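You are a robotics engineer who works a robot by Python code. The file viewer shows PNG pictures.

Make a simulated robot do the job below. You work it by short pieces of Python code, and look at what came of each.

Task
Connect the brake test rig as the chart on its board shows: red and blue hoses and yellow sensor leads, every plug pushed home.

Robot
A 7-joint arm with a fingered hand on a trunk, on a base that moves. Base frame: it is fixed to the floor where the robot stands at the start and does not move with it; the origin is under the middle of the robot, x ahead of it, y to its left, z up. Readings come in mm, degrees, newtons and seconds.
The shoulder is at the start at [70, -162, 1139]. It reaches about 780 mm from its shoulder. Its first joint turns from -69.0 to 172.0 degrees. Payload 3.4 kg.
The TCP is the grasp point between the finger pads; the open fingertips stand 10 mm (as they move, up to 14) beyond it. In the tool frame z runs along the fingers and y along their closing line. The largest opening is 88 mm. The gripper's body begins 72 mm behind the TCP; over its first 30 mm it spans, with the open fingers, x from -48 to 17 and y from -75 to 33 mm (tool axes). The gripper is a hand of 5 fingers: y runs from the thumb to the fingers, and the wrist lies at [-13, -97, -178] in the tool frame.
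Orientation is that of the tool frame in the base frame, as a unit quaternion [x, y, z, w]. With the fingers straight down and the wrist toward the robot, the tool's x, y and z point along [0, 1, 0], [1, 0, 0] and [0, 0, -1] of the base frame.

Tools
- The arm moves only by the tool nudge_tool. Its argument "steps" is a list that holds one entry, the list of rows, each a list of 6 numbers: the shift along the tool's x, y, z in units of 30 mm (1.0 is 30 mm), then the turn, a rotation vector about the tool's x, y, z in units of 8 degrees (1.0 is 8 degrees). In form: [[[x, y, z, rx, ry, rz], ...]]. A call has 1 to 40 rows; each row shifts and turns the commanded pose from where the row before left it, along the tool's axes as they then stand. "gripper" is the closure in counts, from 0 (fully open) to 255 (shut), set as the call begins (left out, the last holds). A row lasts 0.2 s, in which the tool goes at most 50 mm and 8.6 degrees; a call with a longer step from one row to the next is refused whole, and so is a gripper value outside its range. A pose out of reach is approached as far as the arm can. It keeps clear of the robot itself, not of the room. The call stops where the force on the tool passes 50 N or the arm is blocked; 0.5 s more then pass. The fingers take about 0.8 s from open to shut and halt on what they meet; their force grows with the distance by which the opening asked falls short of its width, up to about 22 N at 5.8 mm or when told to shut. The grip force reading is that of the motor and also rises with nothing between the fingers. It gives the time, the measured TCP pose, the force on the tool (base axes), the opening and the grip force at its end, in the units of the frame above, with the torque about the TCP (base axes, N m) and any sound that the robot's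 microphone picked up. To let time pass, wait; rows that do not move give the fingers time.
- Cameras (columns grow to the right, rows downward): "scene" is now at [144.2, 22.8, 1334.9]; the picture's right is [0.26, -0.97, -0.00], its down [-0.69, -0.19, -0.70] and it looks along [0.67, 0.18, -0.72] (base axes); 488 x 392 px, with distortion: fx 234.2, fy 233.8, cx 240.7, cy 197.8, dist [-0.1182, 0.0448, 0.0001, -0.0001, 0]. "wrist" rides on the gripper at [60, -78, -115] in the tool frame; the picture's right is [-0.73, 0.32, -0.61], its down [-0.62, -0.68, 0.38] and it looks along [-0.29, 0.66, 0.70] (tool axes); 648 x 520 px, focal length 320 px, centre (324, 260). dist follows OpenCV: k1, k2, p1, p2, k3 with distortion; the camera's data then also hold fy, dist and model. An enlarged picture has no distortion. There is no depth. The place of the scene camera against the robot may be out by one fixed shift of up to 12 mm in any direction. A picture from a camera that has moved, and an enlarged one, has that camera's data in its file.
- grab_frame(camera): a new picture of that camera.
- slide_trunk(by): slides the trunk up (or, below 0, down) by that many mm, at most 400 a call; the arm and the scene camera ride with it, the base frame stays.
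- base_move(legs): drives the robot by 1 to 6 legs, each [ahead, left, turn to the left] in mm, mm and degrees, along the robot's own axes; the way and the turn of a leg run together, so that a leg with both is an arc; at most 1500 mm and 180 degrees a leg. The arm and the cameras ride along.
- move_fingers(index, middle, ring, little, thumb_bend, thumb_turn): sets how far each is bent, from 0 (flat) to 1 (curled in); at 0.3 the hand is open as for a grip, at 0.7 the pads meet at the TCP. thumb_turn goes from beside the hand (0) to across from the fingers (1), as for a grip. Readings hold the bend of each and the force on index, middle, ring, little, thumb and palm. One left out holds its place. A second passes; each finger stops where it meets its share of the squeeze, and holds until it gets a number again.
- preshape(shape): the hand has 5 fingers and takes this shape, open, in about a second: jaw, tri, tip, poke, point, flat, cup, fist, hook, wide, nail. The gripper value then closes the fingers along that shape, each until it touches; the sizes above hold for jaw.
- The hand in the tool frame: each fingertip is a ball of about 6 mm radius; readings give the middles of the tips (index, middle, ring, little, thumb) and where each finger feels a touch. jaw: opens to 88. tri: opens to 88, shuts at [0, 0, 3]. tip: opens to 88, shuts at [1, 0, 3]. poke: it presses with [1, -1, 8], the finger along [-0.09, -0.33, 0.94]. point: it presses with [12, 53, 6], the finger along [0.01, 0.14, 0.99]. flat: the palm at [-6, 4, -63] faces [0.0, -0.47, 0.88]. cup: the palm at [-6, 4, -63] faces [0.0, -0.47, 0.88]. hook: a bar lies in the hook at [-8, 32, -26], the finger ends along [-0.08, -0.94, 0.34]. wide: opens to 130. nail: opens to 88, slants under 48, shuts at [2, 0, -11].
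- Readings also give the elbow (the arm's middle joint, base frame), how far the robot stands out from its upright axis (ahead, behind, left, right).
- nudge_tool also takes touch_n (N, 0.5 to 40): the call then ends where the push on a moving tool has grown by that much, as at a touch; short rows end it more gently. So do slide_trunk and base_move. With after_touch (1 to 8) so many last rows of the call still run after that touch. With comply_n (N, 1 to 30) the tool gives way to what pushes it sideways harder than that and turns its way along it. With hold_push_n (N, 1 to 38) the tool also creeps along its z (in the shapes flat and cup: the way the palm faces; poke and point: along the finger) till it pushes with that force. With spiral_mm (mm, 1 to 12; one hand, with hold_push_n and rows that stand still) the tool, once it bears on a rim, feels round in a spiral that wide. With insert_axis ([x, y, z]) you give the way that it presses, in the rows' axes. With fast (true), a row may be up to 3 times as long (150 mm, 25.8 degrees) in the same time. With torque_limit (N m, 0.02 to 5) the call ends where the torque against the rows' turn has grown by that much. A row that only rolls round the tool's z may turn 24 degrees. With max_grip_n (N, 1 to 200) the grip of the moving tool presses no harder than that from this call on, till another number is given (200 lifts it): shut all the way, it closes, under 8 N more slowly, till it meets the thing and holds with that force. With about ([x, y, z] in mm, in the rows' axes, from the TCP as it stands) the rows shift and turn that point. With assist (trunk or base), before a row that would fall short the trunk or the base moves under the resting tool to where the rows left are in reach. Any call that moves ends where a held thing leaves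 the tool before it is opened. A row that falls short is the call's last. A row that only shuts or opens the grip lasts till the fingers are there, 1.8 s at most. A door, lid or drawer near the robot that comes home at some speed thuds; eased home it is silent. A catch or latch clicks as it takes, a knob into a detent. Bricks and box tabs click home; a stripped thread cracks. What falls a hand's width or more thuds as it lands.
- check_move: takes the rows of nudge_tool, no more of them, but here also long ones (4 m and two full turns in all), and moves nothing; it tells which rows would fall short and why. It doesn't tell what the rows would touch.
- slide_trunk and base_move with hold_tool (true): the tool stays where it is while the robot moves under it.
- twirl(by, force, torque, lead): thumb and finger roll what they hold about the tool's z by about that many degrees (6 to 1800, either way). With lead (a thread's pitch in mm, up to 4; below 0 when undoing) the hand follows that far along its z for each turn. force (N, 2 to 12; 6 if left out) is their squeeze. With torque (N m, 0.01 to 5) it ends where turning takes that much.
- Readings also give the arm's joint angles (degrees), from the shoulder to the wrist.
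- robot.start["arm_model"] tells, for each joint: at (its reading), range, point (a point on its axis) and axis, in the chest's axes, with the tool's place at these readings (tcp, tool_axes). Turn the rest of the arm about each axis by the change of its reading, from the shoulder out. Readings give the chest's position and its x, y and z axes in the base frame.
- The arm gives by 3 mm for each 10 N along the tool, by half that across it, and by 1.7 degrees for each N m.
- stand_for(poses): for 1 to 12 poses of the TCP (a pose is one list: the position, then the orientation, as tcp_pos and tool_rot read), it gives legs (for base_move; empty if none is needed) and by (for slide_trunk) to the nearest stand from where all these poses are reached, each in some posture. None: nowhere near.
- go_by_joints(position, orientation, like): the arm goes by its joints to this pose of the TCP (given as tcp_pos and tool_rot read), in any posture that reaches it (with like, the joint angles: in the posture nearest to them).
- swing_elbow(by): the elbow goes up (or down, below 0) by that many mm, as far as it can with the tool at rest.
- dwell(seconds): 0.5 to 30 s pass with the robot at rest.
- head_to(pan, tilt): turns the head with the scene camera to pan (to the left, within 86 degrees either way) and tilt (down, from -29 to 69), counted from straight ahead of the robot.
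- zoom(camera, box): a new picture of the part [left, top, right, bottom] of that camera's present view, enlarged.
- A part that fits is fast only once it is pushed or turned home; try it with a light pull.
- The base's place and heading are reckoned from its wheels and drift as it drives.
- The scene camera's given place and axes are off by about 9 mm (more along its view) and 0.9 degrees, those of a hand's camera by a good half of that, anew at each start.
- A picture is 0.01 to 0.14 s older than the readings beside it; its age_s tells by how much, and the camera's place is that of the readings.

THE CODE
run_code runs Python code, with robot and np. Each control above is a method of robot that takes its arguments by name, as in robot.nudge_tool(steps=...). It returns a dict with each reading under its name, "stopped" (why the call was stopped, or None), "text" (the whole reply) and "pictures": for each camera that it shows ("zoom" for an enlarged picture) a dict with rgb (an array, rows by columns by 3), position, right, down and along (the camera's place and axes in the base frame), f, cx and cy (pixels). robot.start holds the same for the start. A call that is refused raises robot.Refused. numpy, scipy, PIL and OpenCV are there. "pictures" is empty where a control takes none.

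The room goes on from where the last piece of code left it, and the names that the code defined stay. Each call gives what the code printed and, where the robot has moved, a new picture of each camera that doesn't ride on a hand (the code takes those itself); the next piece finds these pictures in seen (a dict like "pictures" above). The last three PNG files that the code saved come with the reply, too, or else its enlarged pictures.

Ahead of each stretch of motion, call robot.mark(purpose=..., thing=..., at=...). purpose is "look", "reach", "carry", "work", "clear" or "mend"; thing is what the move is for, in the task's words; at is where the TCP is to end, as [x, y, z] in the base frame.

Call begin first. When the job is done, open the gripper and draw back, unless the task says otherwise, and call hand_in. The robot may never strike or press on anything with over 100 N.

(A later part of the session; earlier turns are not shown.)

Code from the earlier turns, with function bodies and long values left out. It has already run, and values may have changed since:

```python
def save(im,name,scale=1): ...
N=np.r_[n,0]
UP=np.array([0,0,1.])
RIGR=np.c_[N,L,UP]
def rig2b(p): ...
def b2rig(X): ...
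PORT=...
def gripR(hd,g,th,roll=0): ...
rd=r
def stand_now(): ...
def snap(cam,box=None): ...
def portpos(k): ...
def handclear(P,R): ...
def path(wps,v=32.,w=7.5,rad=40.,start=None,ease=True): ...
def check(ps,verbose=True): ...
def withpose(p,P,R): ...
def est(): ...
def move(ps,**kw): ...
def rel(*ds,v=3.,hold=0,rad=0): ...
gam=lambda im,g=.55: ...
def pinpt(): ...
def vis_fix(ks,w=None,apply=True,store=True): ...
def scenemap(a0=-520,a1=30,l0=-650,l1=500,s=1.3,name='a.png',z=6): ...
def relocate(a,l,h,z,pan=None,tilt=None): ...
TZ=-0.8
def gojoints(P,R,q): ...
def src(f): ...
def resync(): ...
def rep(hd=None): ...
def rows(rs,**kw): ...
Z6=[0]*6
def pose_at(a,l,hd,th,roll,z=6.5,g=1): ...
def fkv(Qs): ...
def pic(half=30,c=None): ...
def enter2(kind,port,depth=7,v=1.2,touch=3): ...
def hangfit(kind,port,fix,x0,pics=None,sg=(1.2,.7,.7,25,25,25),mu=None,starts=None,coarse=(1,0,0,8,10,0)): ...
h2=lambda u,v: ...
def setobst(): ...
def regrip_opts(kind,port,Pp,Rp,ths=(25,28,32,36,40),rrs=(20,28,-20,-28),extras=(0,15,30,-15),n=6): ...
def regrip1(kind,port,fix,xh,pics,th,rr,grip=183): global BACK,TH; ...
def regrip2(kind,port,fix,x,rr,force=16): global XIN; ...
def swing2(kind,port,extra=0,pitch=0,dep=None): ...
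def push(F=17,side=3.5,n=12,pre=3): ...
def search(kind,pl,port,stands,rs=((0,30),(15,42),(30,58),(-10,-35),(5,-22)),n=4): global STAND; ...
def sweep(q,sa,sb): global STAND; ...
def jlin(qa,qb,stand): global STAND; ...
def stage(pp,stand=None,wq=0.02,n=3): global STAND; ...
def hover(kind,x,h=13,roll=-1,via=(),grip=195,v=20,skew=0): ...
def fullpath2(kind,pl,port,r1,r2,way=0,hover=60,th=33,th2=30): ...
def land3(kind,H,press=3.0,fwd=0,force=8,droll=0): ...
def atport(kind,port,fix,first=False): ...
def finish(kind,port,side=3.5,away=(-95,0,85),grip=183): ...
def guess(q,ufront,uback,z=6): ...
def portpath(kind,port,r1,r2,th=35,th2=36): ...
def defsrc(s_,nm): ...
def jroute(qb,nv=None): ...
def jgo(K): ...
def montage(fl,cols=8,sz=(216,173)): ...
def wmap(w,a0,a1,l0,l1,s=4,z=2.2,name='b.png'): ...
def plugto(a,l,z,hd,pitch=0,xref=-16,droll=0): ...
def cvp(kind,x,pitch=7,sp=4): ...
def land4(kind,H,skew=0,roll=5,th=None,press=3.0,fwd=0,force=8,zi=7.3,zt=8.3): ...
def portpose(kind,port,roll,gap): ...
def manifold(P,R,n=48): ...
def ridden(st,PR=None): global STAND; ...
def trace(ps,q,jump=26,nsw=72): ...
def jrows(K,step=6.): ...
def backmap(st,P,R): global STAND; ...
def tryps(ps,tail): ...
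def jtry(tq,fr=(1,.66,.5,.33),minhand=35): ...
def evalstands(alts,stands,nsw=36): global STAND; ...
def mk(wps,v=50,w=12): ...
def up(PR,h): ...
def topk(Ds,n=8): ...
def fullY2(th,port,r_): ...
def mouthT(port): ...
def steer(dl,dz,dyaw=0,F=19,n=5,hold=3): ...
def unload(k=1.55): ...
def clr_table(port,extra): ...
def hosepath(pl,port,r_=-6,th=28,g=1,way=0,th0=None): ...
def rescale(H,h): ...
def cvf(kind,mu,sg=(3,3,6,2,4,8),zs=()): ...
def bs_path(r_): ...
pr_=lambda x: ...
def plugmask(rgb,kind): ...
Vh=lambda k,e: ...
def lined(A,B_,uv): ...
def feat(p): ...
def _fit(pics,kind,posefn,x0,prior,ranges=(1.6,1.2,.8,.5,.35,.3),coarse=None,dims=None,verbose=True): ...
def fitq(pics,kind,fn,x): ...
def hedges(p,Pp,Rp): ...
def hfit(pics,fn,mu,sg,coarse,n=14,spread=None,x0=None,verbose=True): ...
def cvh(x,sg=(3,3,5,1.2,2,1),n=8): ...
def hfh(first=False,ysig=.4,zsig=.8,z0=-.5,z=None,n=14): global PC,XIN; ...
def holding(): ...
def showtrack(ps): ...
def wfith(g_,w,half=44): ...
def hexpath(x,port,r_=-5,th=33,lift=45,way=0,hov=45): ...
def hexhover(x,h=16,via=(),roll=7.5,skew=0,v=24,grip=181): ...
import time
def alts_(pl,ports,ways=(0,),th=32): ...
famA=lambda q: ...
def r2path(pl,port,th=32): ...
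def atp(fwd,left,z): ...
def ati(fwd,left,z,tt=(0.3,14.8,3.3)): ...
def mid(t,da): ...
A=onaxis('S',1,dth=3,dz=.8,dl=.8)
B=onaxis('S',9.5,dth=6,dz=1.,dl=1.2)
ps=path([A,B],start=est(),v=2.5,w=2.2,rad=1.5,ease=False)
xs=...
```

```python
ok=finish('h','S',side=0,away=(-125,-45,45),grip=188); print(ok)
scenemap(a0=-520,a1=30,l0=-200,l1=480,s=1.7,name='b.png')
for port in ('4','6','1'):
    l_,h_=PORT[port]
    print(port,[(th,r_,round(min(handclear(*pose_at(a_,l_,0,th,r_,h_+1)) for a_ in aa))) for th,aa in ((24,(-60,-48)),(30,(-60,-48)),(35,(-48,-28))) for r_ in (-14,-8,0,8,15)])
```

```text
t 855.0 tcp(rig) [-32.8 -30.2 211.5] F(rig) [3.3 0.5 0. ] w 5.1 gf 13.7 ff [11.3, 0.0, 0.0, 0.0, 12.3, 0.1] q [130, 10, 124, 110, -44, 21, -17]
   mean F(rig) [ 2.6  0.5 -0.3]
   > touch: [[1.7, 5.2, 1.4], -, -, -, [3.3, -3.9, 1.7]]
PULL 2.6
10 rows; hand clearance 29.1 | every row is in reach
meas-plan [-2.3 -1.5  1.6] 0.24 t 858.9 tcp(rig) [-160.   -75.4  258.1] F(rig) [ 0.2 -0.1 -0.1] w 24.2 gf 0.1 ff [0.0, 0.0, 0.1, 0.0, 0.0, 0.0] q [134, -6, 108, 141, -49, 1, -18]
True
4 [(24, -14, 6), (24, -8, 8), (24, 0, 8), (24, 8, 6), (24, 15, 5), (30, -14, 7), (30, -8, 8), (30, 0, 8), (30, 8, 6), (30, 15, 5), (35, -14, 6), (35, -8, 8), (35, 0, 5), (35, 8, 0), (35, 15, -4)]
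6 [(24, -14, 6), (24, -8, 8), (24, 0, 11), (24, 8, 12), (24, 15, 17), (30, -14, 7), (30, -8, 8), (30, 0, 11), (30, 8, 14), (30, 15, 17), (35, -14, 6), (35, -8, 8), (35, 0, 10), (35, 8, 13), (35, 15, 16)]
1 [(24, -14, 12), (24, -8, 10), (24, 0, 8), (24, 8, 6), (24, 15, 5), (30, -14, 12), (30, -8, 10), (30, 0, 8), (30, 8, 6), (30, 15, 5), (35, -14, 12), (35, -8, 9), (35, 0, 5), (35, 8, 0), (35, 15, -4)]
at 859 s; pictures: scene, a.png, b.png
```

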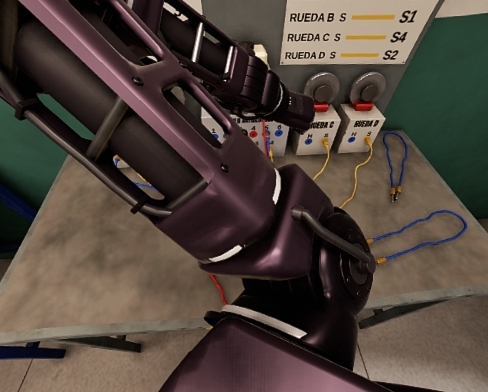

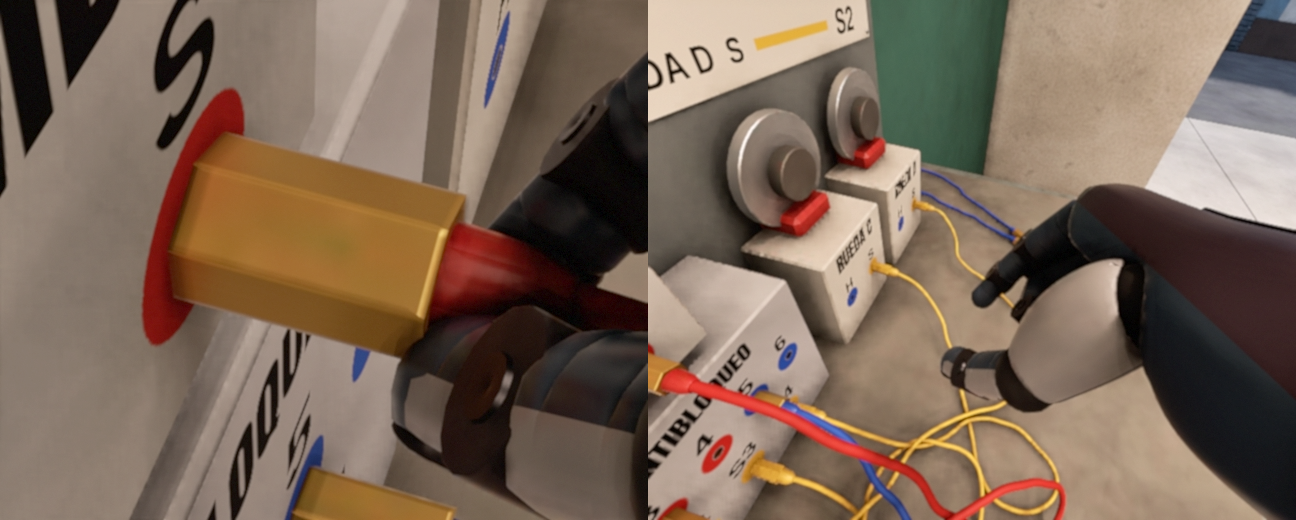

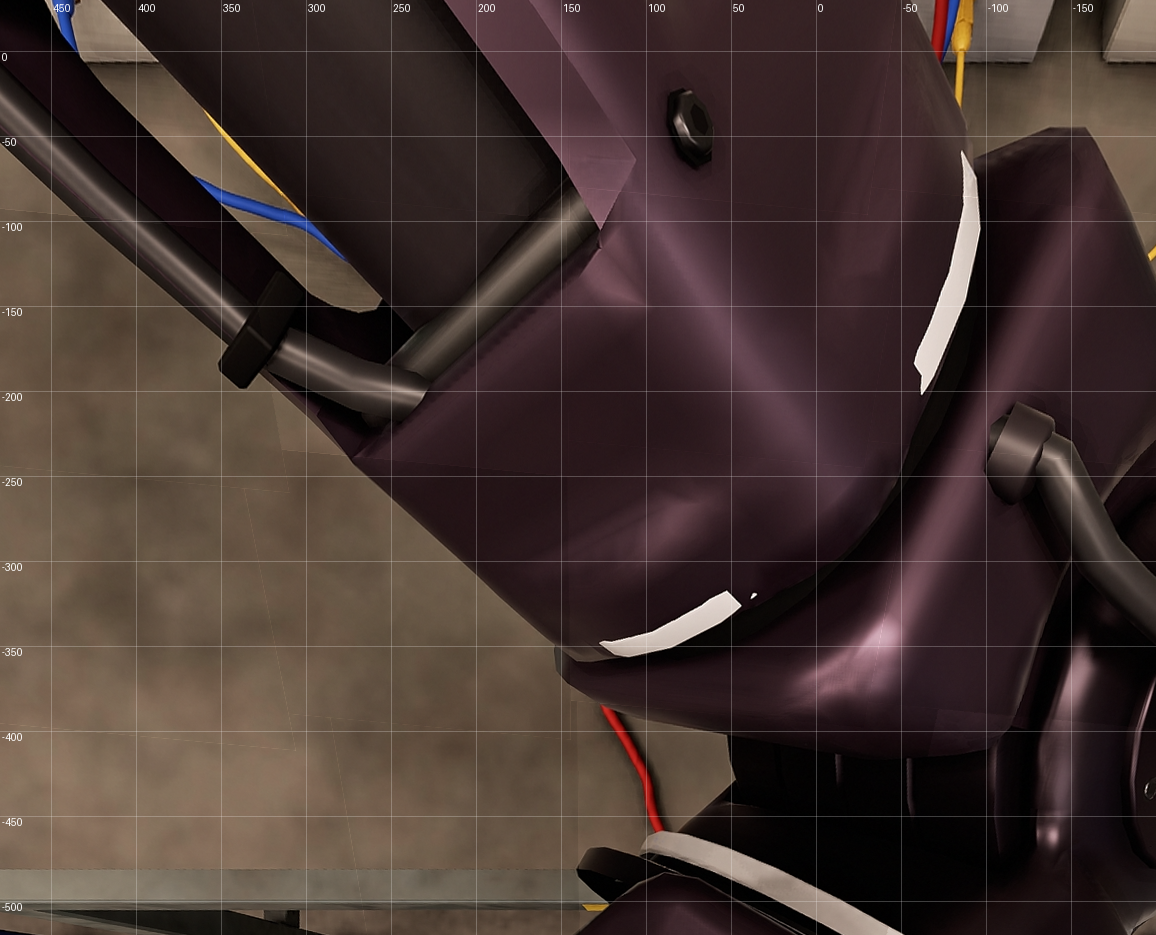

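```python
sn=tuple(np.round(stand_now()))
stands=[(a,l,h,z) for a in (-684,-740) for l in (313,230,150,70) for h in (15,30,45,60) for z in (450,565)]
t0=time.time(); DA=evalstands(alts_((-205,217,27),['P']),stands); DB=evalstands(alts_((-236,93,58),['4']),stands); print(time.time()-t0); sts=topk([DA,DB],8)
print(sn,rd['joint angles'])
```

```text
6.677299737930298
(-740, 313, 60, 450) [(17, ('P', 0)), (20, ('4', 0))]
       [ 50  -4 123 125  -1 -59 -10] [ 67  40 103  79 -67 -38  36]
       [-38   1  81 105  54 -53  25] [ 27  42 106  56 -53 -40  62]
(-740, 230, 60, 565) [(16, ('P', 0)), (24, ('4', 0))]
       [-23   6  27 101 -29 -65 122] [ 47  26 101  72 -70 -38  67]
       [-42   5  49  94  29 -24  56] [ 15  37  81  32 -61 -38 112]
(-684, 313, 60, 565) [(16, ('P', 0)), (14, ('4', 0))]
       [-42   9  24 107 -26 -60 135] [ 37  27 107  82 -45 -43  46]
       [-48   0  57  87  72 -20  12] [  6  32  97  46 -45 -33  88]
(-684, 313, 45, 565) [(14, ('P', 0)), (25, ('4', 0))]
       [-31   9  17 107 -30 -60 122] [ 41  13  89  84 -51 -45  55]
       [-41   6  49  94  53 -26  23] [ 22  24  82  51 -53 -34  88]
(-740, 230, 60, 450) [(13, ('P', 0)), (17, ('4', 0))]
       [ 67 -10 130 125   1 -45 -22] [ 77  29 103  86 -79 -31  43]
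       [-44   1  64 118  35 -47  53] [ 41  31 102  68 -62 -40  63]
(-684, 313, 30, 565) [(12, ('P', 0)), (31, ('4', 0))]
       [-20   5   8 104 -34 -59 112] [ 36   4  61  80 -54 -54  73]
       [-32  11  37  97  40 -31  30] [ 29  17  59  47 -59 -38  99]
(-740, 313, 45, 450) [(11, ('P', 0)), (19, ('4', 0))]
       [ 69 -12 129 124   4 -51 -35] [ 81  22 103  80 -82 -27  40]
       [-35   9  64 111  45 -53  34] [ 49  29  97  59 -67 -33  60]
(-740, 230, 45, 565) [(11, ('P', 0)), (30, ('4', 0))]
       [-12   2  18  97 -36 -63 113] [ 49  11  83  70 -75 -43  78]
       [-33  11  37  97  20 -30  58] [ 22  35  31  32 -39 -49 126]
(np.float64(-679.0), np.float64(24.0), np.float64(60.0), np.float64(342.0)) [133.6, -6.0, 108.2, 140.6, -49.1, 0.7, -17.5]
at 859 s; pictures: none, as the robot has not moved
```

```python
st=(-740,313,60,450); print(sweep(np.array(rd['joint angles']),stand_now(),st))
robot.mark(purpose='reach',thing='plug of the left red hose, in the blue loop',at=rig2b([-221,209,15]).tolist())
relocate(*st); resync(); scenemap(a0=-520,a1=30,l0=-200,l1=480,s=1.7,name='b.png'); w=withpose(snap('wrist'),*est()); save(gam(w['rgb'],.8),'a.png')
```

```text
(136, -679)
t 863.4 tcp(rig) [-219.8  219.8  366.4] F(rig) [-1.   0.4 -0.8] w 24.2 gf 0.0 ff [0.0, 0.0, 0.0, 0.0, 0.1, 0.0] q [134, -6, 108, 141, -43, 1, -23]
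[]
[('1', -0.8, -0.5), ('CH', -1.0, -0.7), ('P', -0.7, -0.6), ('4', -0.7, -0.6)]
[('DH', -1.2, -0.9), ('CH', -0.9, -0.8)]
rig [716.737 204.523 880.991  15.595] +- [1.914 1.418 1.015 0.131] sc 0.0015 cost 53.4 747
 ES [ -6.902   2.878 -23.83   -0.682  -0.045   0.343   0.   ] [ 2.063 -1.047  1.863] 
 EW [-2.51  -0.752  7.108 -0.033 -0.143 -0.108  0.001] +- [0.292 0.308 0.46  0.05  0.047 0.036 0.001]
stand [-742.1  311.1   60.3  448.8]
at 863 s; pictures: scene, z.png, b.png, a.png
```

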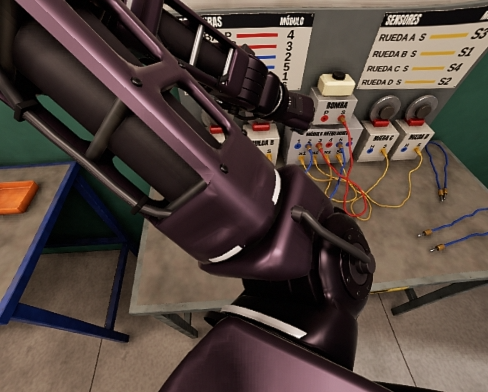

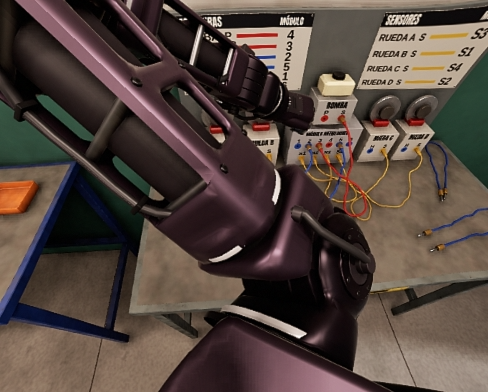

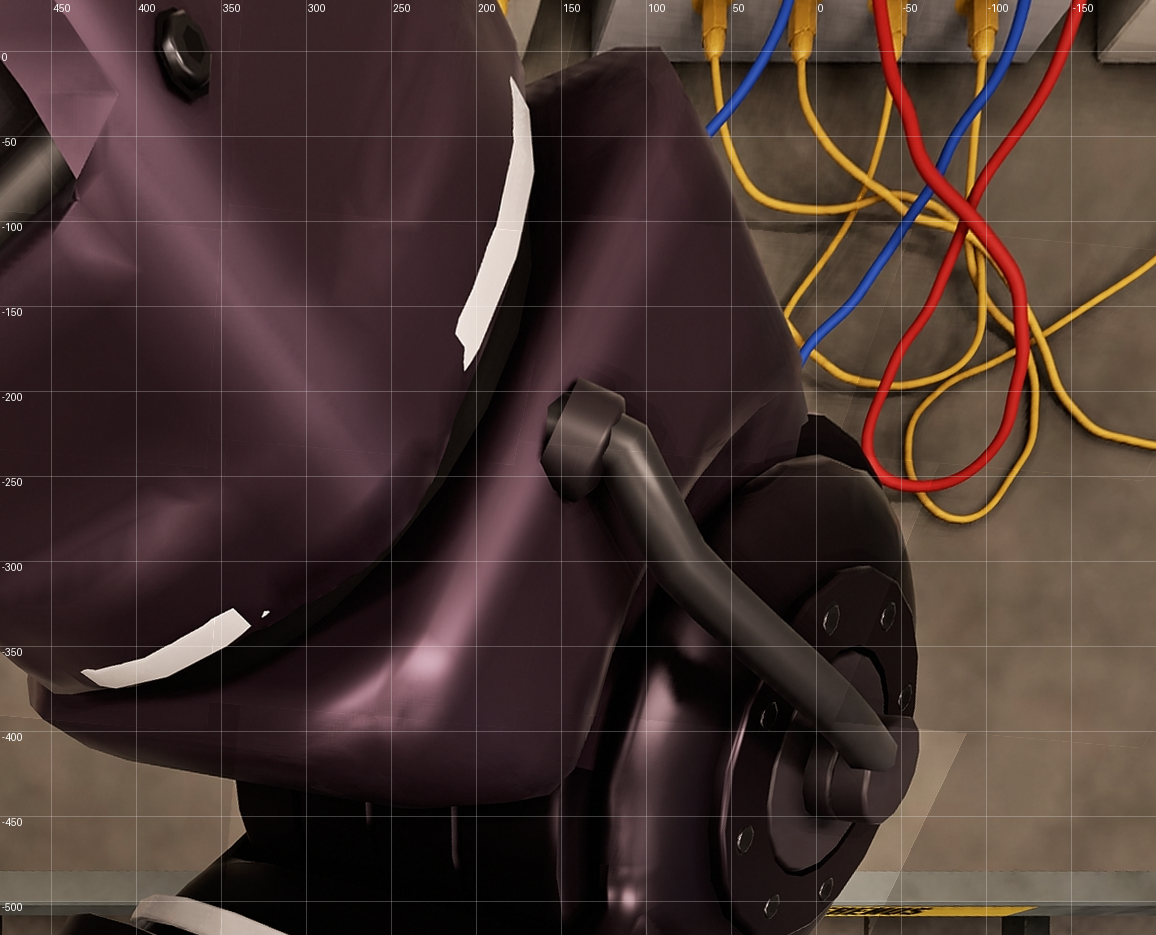

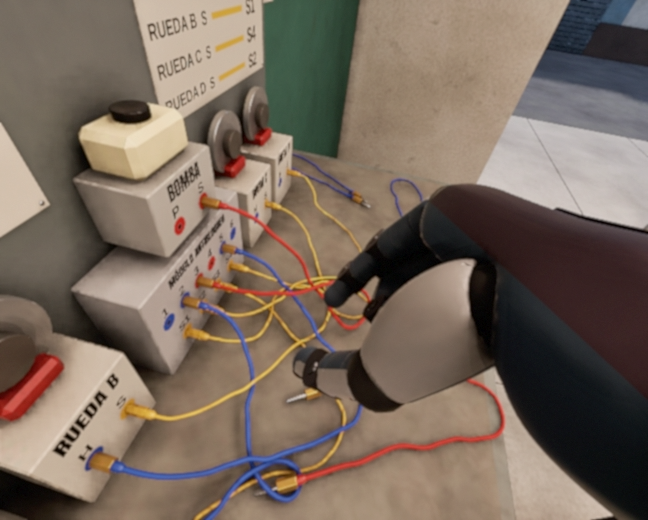

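```python
z=snap('wrist',[230,420,355,520]); z2=snap('wrist',[260,350,385,450]); save(np.hstack([gam(z['rgb'],.7),gam(z2['rgb'],.7)]),'a.png'); wmap(w,-330,-120,40,290,s=4,z=7)
g_=pinguess(w,(255,493),(277,487),z=6); print(g_)
A=pose_at(-222,208,27,32,0,70); ps=path([A],start=est(),v=30); pp=hosepath((-205,217,27),'P',r_=-5,th=32); check(ps+pp[1:2]); showtrack(ps+pp)
```

```text
(np.float64(-212.0143487860232), np.float64(215.47203417079135), np.float64(27.942207965311574))
13 rows; hand clearance 24.7 | would fall short: row 3, 4, 5 (row 3: joint 4 at its end (1 is at the shoulder); short by 20.0 mm and 2.0 degrees; another posture of the arm reaches the last pose; with assist the robot looks for a place from which the rows are in reach)
margin -99 None
at 863 s; pictures: scene, a.png, b.png
```

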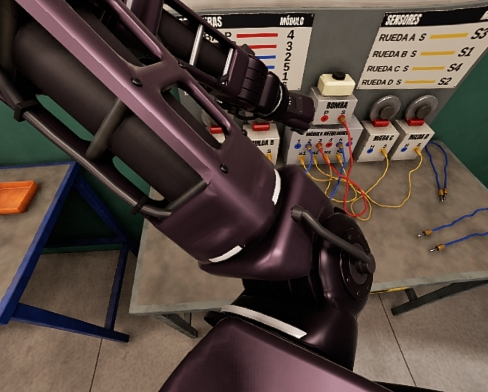

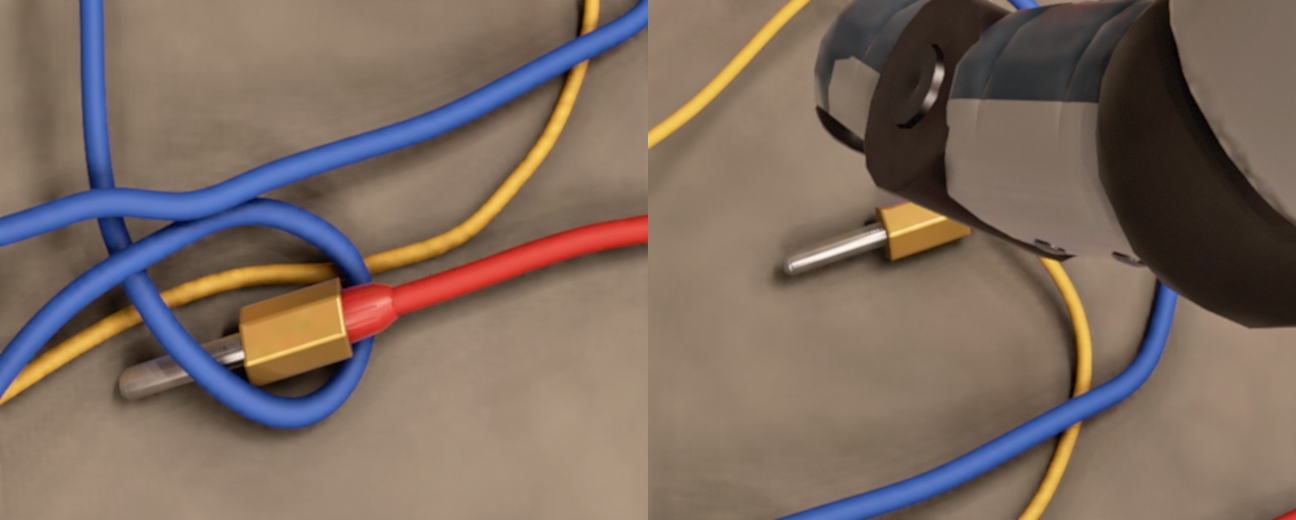

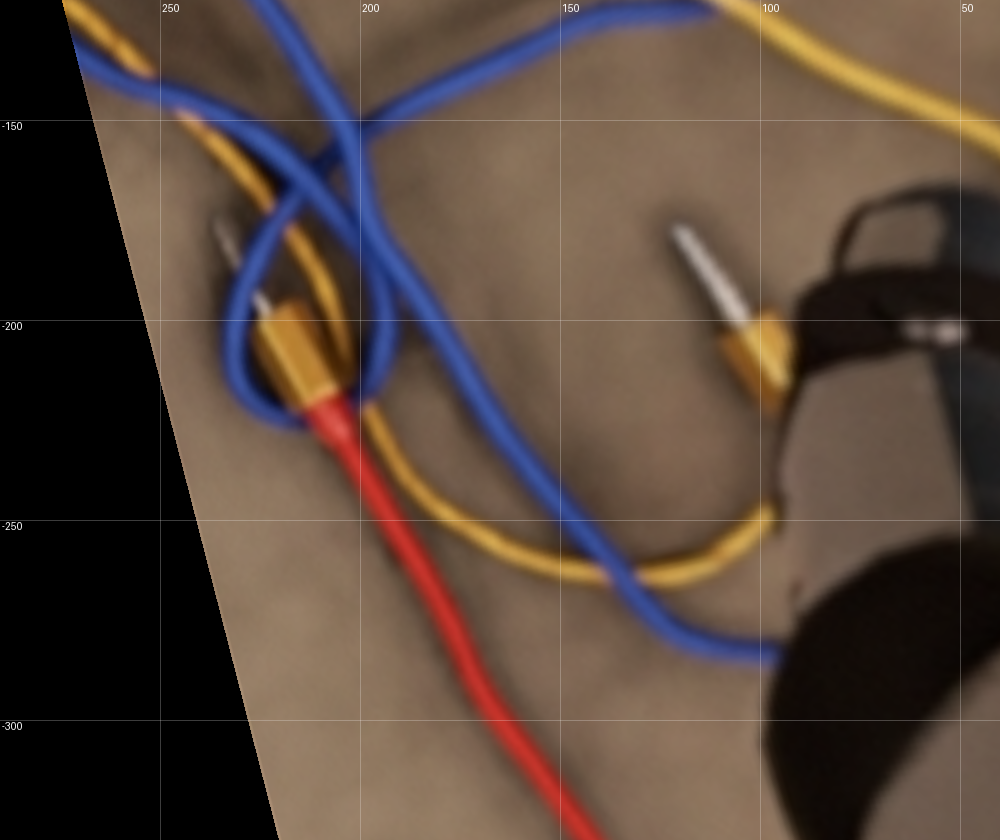

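```python
A=pose_at(-238,201,28,32,0,55); pp=hosepath((-221,210,28),'P',r_=-5,th=32)
res_=stage(pp,n=3)
for via in [pose_at(-150,200,0,25,0,250),pose_at(-160,190,5,20,0,220),pose_at(-170,150,10,25,0,220)]:
    ps=path([via,A],start=est(),v=30,rad=60); check(ps+pp[1:2]); showtrack(ps+pp)
```

```text
[ 51  -2 127 127   3 -63 -16] margin 17
    arm first {'hand': 78, 'elbow': 167, 'body': 107, 'dev': 74, 'len': 345, 'sink': 0} sweep (71, -742)
    base first sweep (274, -742) {'hand': 78, 'elbow': 167, 'body': 107, 'dev': 74, 'len': 345, 'sink': 0}
[ 41  -8 118 127   0 -63   0] margin 15
    arm first {'hand': 80, 'elbow': 131, 'body': 72, 'dev': 78, 'len': 350, 'sink': 0} sweep (71, -742)
    base first sweep (274, -742) {'hand': 80, 'elbow': 131, 'body': 72, 'dev': 78, 'len': 350, 'sink': 0}
[ 60   7 135 127   5 -64 -32] margin 12
    arm first {'hand': 76, 'elbow': 188, 'body': 107, 'dev': 71, 'len': 342, 'sink': 0} sweep (71, -742)
    base first sweep (274, -742) {'hand': 76, 'elbow': 188, 'body': 107, 'dev': 71, 'len': 342, 'sink': 0}
15 rows; hand clearance 24.4 | every row is in reach
margin -999 [[159, 11, 125, 139, 85, -35, -159], [72, 5, 116, 131, -27, -51, -9], [47, -3, 128, 122, 6, -59, -15], [75, 42, 106, 79, -70, -32, 30]]
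15 rows; hand clearance 24.4 | every row is in reach
margin -999 [[159, 11, 125, 139, 85, -35, -158], [72, 6, 115, 129, -31, -51, -9], [47, -3, 128, 122, 6, -59, -15], [75, 42, 106, 79, -70, -32, 30]]
15 rows; hand clearance 24.4 | every row is in reach
margin 4 [[124, -5, 103, 140, -72, -10, 6], [71, 12, 118, 131, -22, -58, -20], [47, -3, 128, 122, 6, -59, -15], [75, 42, 106, 79, -70, -32, 30]]
at 863 s; pictures: scene
```

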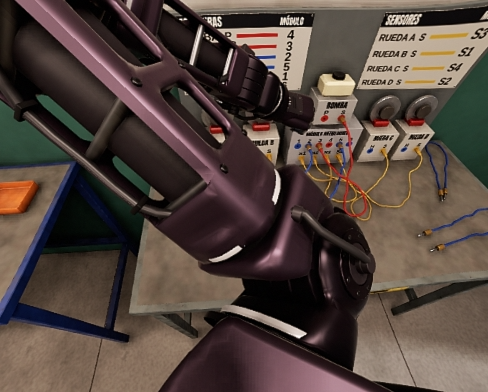

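```python
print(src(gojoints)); gojoints(*A,res_[0]); resync()
w=withpose(snap('wrist'),*est()); save(gam(w['rgb'],.8),'b.png'); y,Pp,Rp,im=propfit(np.array([-210,216,28.]),w,pitch=8); save(im,'a.png')
```

```text
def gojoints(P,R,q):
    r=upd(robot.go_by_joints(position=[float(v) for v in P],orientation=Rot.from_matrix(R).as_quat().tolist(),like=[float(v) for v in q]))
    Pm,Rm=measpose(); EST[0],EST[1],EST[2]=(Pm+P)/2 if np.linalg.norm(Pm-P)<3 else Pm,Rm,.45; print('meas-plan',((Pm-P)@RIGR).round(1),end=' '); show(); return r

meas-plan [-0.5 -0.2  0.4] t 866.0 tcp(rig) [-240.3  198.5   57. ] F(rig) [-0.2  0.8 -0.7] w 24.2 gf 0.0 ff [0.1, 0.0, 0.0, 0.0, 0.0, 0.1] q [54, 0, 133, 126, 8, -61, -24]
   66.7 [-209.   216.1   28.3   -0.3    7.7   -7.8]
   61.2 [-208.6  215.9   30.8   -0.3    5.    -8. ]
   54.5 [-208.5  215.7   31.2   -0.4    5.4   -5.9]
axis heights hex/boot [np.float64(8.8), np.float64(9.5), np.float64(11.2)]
at 866 s; pictures: scene, b.png, a.png
```

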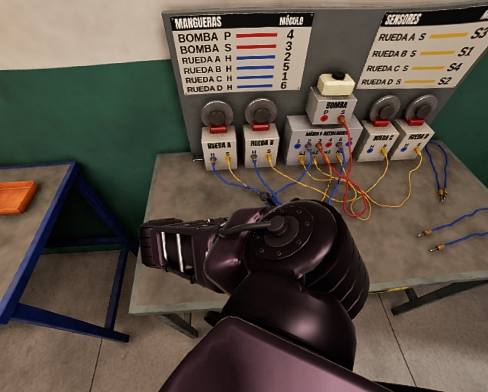

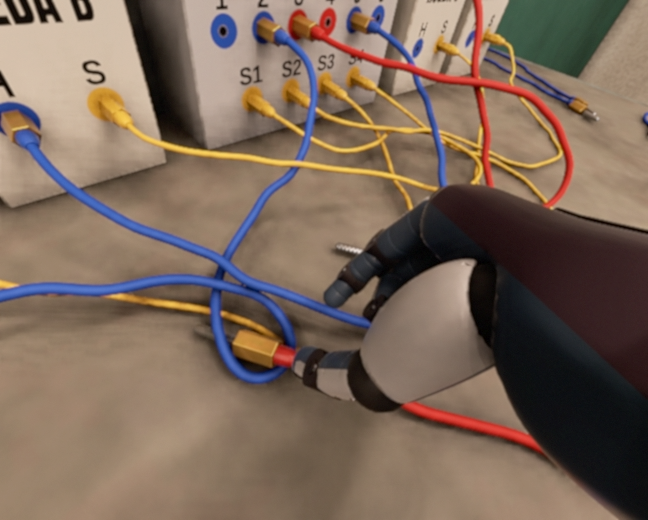

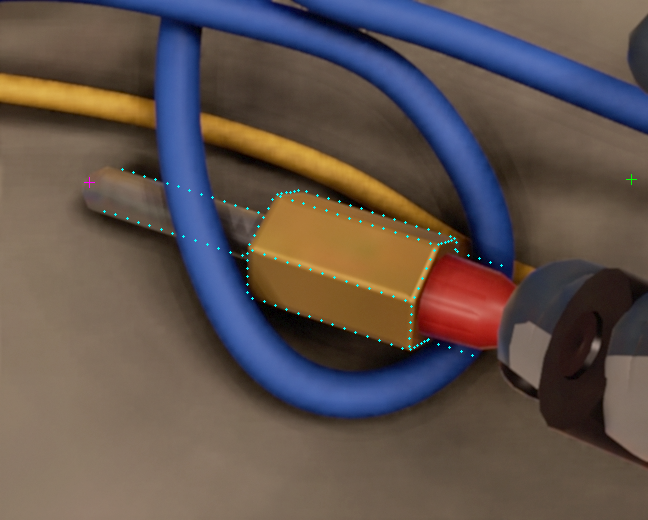

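```python
BACK=29; X=Pp-Rp[:,0]*29; Rn=RIGR@gripR(29,1,26,0); Pn=X+UP*15-Rn@np.array([.4,0,3])
ps=path([(Pn,Rn)],start=est(),v=12)
if check(ps+[(Pn-UP*16,Rn)]):
    move(ps,gripper=209); w=withpose(snap('wrist'),*est()); y,Pp,Rp,im=propfit(y,w,pitch=9,n=20); save(np.hstack([gam(w['rgb'],.8),im]),'a.png'); print(rd['fingertips'])
```

```text
5 rows; hand clearance 15.3 | every row is in reach
meas-plan [-0.  -0.1 -0.5] 0.52 t 867.3 tcp(rig) [-236.4  201.5   29.1] F(rig) [-0.3  0.1 -0.1] w 16.0 gf 0.0 ff [0.0, 0.0, 0.0, 0.0, 0.0, 0.0] q [55, 1, 133, 120, 2, -54, -27]
   65.0 [-209.2  216.    29.1   -0.2    6.3   -8.4]
   63.7 [-209.   215.9   29.7   -0.3    5.    -8.1]
   56.0 [-208.8  215.7   31.8   -0.3    4.9   -8.1]
axis heights hex/boot [np.float64(8.6), np.float64(9.1), np.float64(10.5)]
[[0.2, 13.1, 2.9], [-6.5, -2.5, -38.9], [-20.3, -5.3, -47.0], [-31.3, -6.4, -52.5], [0.3, -15.0, 2.5]]
at 867 s; pictures: scene, a.png
```

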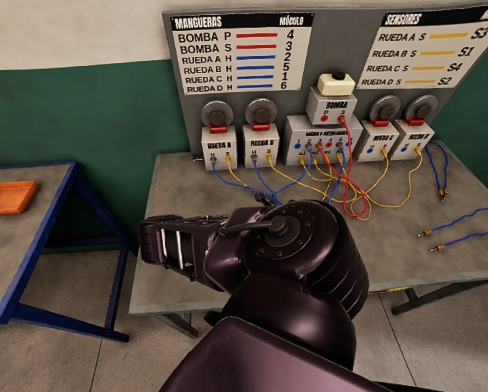

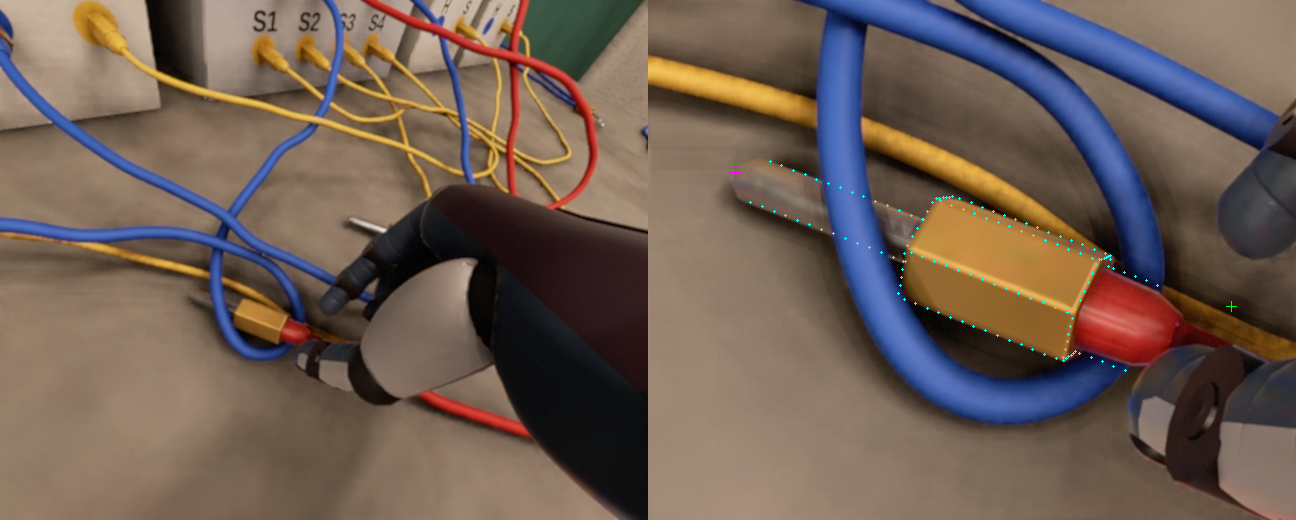

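```python
hd=29.; hv=RIGR@np.array([np.cos(np.radians(hd)),np.sin(np.radians(hd)),0]); lv=np.cross(UP,hv)
X=Pp-Rp[:,0]*29.5+lv*.4; X=X+UP*(11.0-b2rig(X)[2]); Rn=RIGR@gripR(hd,1,26,2); Pn=X-Rn@np.array([.5,-.9,2.6])
ps=path([(Pn+UP*5,Rn),(Pn,Rn)],start=est(),v=5,rad=2)
if check(ps):
    move(ps,max_grip_n=9); rep(hd); im0=pic(36,Pp-hv*8)
    if abs(rd['ft_force'][2])<2.5: rows([Z6]*4,gripper=255); rep(hd)
    save(np.hstack([im0,pic(36,Pp-hv*8)]),'a.png')
```

```text
6 rows; hand clearance 14.0 | every row is in reach
meas-plan [ 0.8 -1.1 -0. ] 0.17 t 868.9 tcp(rig) [-235.5  199.6   12.9] F(rig) [ 0.1 -0.2  0.8] w 16.3 gf 0.1 ff [0.0, 0.0, 0.0, 0.1, 0.0, 0.0] q [53, 2, 134, 117, 2, -55, -26]
  tip 0 [ 0.2 13.1  2.9] z 10.88 touch(along,left,up) None f 0.0
  tip 4 [  0.3 -15.    2.5] z 12.280000000000001 touch(along,left,up) None f 0.0
t 870.9 tcp(rig) [-235.   198.8   14.1] F(rig) [-0.3 -0.3  2.2] w 0.0 gf 9.1 ff [0.0, 0.0, 0.0, 0.1, 0.0, 0.0] q [53, 2, 134, 117, 2, -55, -26]
   mean F(rig) [-0.5  0.1  1.1]
  tip 0 [0.9 7.2 5.4] z 9.65 touch(along,left,up) None f 0.0
  tip 4 [ 0.4 -7.   4.2] z 11.020000000000001 touch(along,left,up) None f 0.0
at 871 s; pictures: scene, a.png
```

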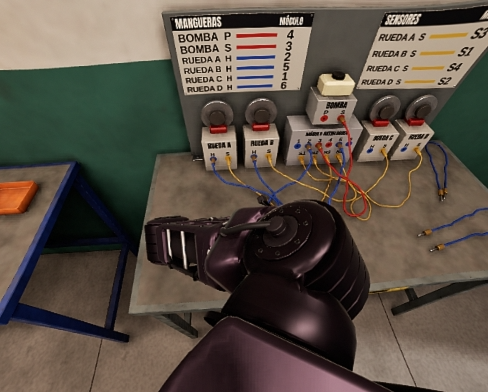

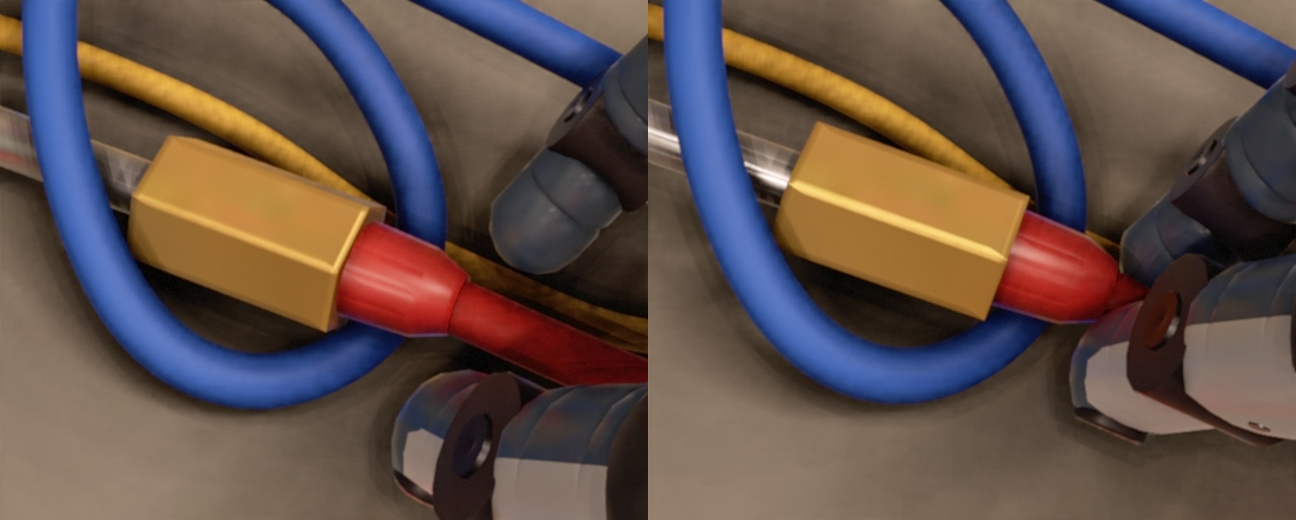

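```python
robot.mark(purpose='carry',thing='red hose plug to BOMBA P',at=(portpos('P')-N*82).tolist())
P,R=est(); ps=path([(P-hv*3+UP*5,R),(P-hv*24+UP*11,R),(P-hv*34+UP*24,R),(P-hv*36+UP*40,R)],start=(P,R),v=7,rad=5)
if check(ps):
    move(ps,max_grip_n=14); rep(hd); w=snap('wrist'); save(np.hstack([gam(w['rgb'],.8),pic(48,pinpt()+hv*30)]),'a.png')
```

```text
11 rows; hand clearance 14.5 | every row is in reach
meas-plan [-0.5  2.8 -1.1] 0.15 t 873.6 tcp(rig) [-267.1  183.4   52.2] F(rig) [ 2.   1.2 -1.2] w 0.0 gf 14.5 ff [0.0, 0.0, 0.1, 0.0, 0.0, 0.0] q [53, 2, 134, 128, 3, -67, -26]
  tip 0 [0.7 7.4 5.1] z 48.959999999999994 touch(along,left,up) None f 0.0
  tip 4 [-0.2 -6.   3.5] z 50.5 touch(along,left,up) None f 0.0
at 874 s; pictures: scene, a.png
```

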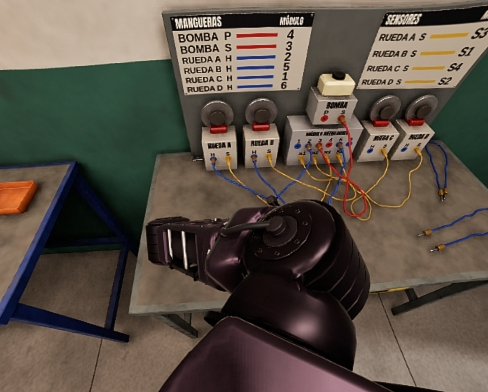

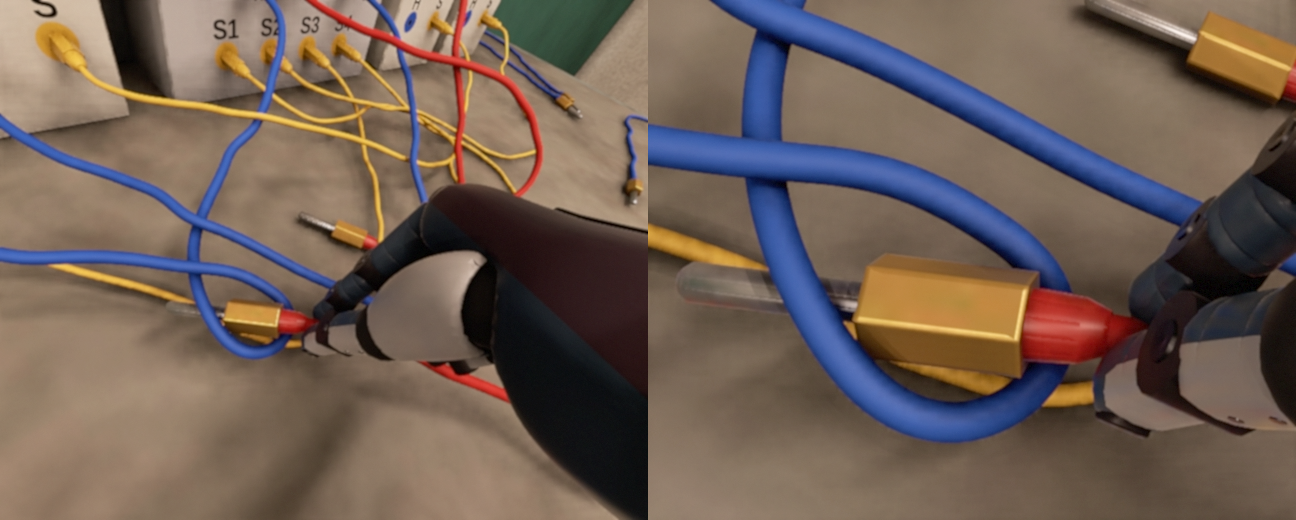

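```python
robot.mark(purpose='mend',thing='free the red hose plug from the blue loop',at=rig2b([-255,191,64]).tolist())
pc=np.array([.4,.3,3.5])
def atc(a,l,z,hd,th,roll=2): Rn=RIGR@gripR(hd,1,th,roll); return rig2b([a,l,z+TZ])-Rn@pc,Rn
ps=path([atc(-240,199,40,29,12),atc(-224,207,43,29,0)],start=est(),v=8,w=4,rad=6)
if check(ps):
    move(ps); rep(hd); w=snap('wrist'); save(np.hstack([gam(w['rgb'],.8),pic(48,pinpt()+hv*26-UP*16)]),'a.png')
```

```text
9 rows; hand clearance 44.1 | every row is in reach
meas-plan [-0.   0.5 -0.1] 0.28 t 875.8 tcp(rig) [-224.   207.3   45.3] F(rig) [ 1.   0.7 -1.3] w 0.0 gf 6.9 ff [0.1, 0.0, 0.0, 0.0, 0.0, 0.0] q [71, 8, 127, 114, -44, -36, -21]
  tip 0 [4.  7.5 4.7] z 41.51 touch(along,left,up) None f 0.1
  tip 4 [ 1.2 -5.   4.1] z 42.5 touch(along,left,up) None f 0.0
at 876 s; pictures: scene, a.png
```

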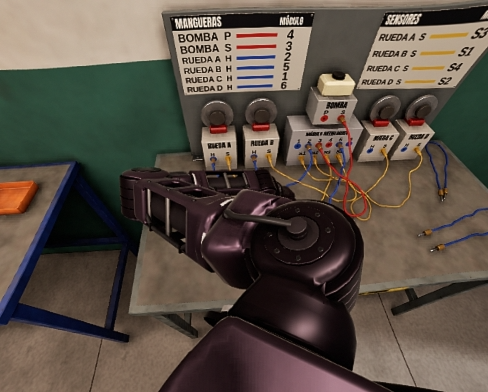

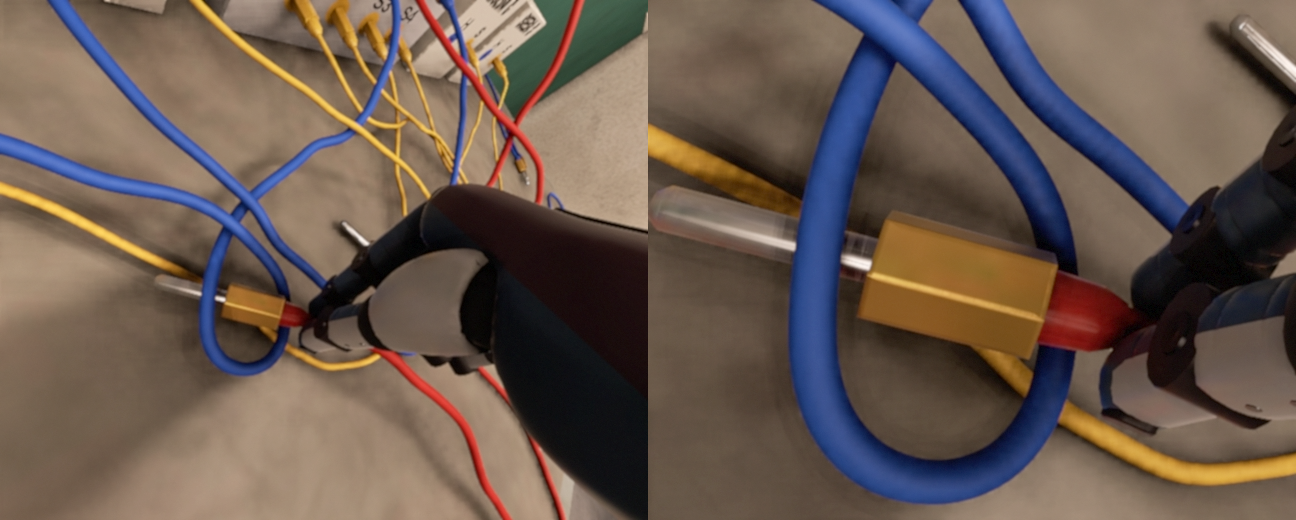

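```python
ps=path([atc(-213,213,55,29,-18),atc(-222,208,68,29,-22),atc(-236,200,86,29,-22)],start=est(),v=7,w=4,rad=6)
if check(ps):
    move(ps); rep(hd); w=snap('wrist'); save(np.hstack([gam(w['rgb'],.8),pic(52,pinpt()+hv*22-UP*24)]),'a.png')
```

```text
13 rows; hand clearance 46.6 | every row is in reach
meas-plan [ 0.1 -1.7  0.2] 0.14 t 878.9 tcp(rig) [-235.5  198.9   88.3] F(rig) [-0.2  0.7  0. ] w 0.0 gf 14.0 ff [0.0, 0.0, 0.1, 0.0, 0.3, 0.1] q [85, 13, 126, 109, -104, -24, 10]
  tip 0 [0.1 7.4 4.7] z 84.92 touch(along,left,up) None f 0.0
  tip 4 [-0.6 -7.2  3.9] z 86.45 touch(along,left,up) None f 0.3
at 879 s; pictures: scene, a.png
```

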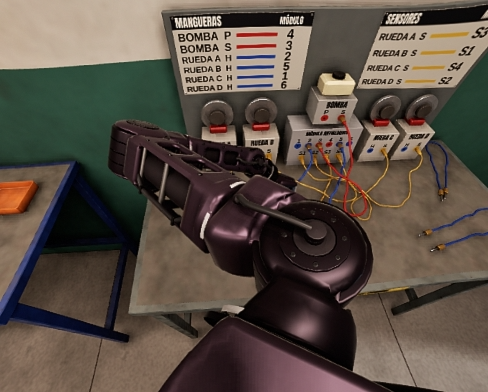

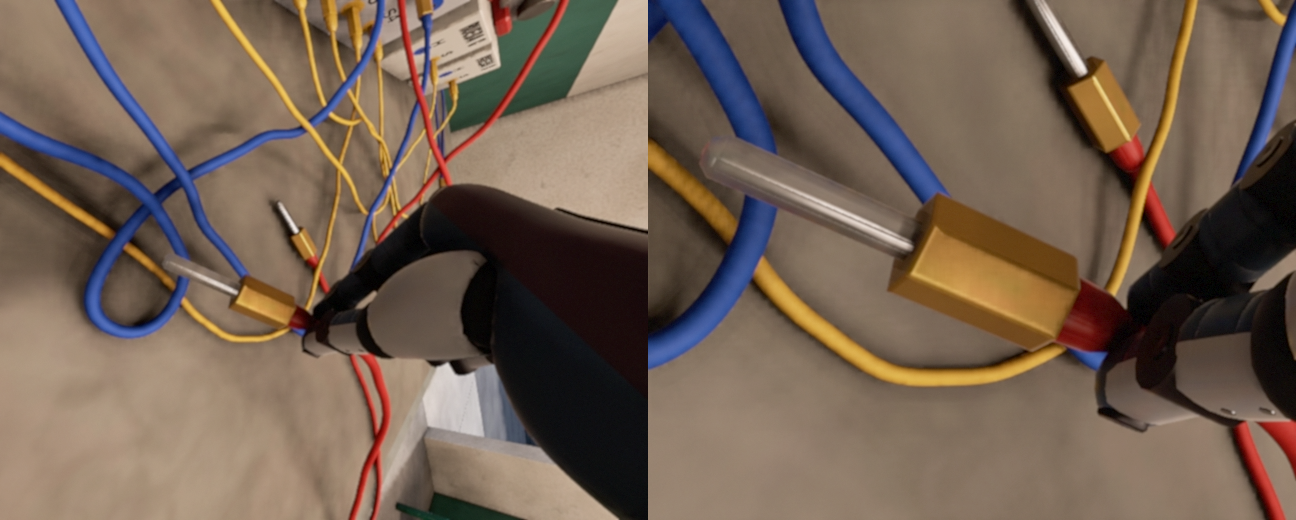

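```python
TH=34; BACK=29.5
defsrc('''def hfc(x0,sg=(2.5,1.5,1.5,10,12,25),coarse=(2,1,1.5,8,8,0),n=10):
    """in-hand fit for a pinch on the hose"""
    global XIN,PC
    PC=np.array([.3,0,3.2]); fn=handfn(1,TH)(*est()); mu=np.array(x0,float); Pp,Rp=fn(mu); w,z=look(42,Pp+Rp[:,0]*8); m2=mu.copy(); m2[:3]=0
    XIN=hfit([z],fn,m2,sg,coarse,x0=mu,n=n,spread=[.8,.5,.6,2.5,3.5,12]); sethand(fn,XIN)
    return w,gam(overlay(z,MOD['h'],*plugnow(),extra=[pinpt()]),.65)''','hfc')
w,im=hfc([0,0,0,5,-26,0]); save(im,'a.png'); wmap(w,-330,-120,0,250,s=4,z=4)
```

```text
69.0 [  1.7  -1.5  -4.   13.9 -29.5  16.2]
   67.0 [  0.5  -0.   -1.7  11.6 -26.5  15.8]
   66.7 [ -1.2   0.7  -0.7   7.3 -20.3  19.3]
plug axis [ 0.662  0.624 -0.416] centre [-217.9  215.    69.7] in tool [28.3 -4.7  9.4]
at 879 s; pictures: a.png, b.png
```

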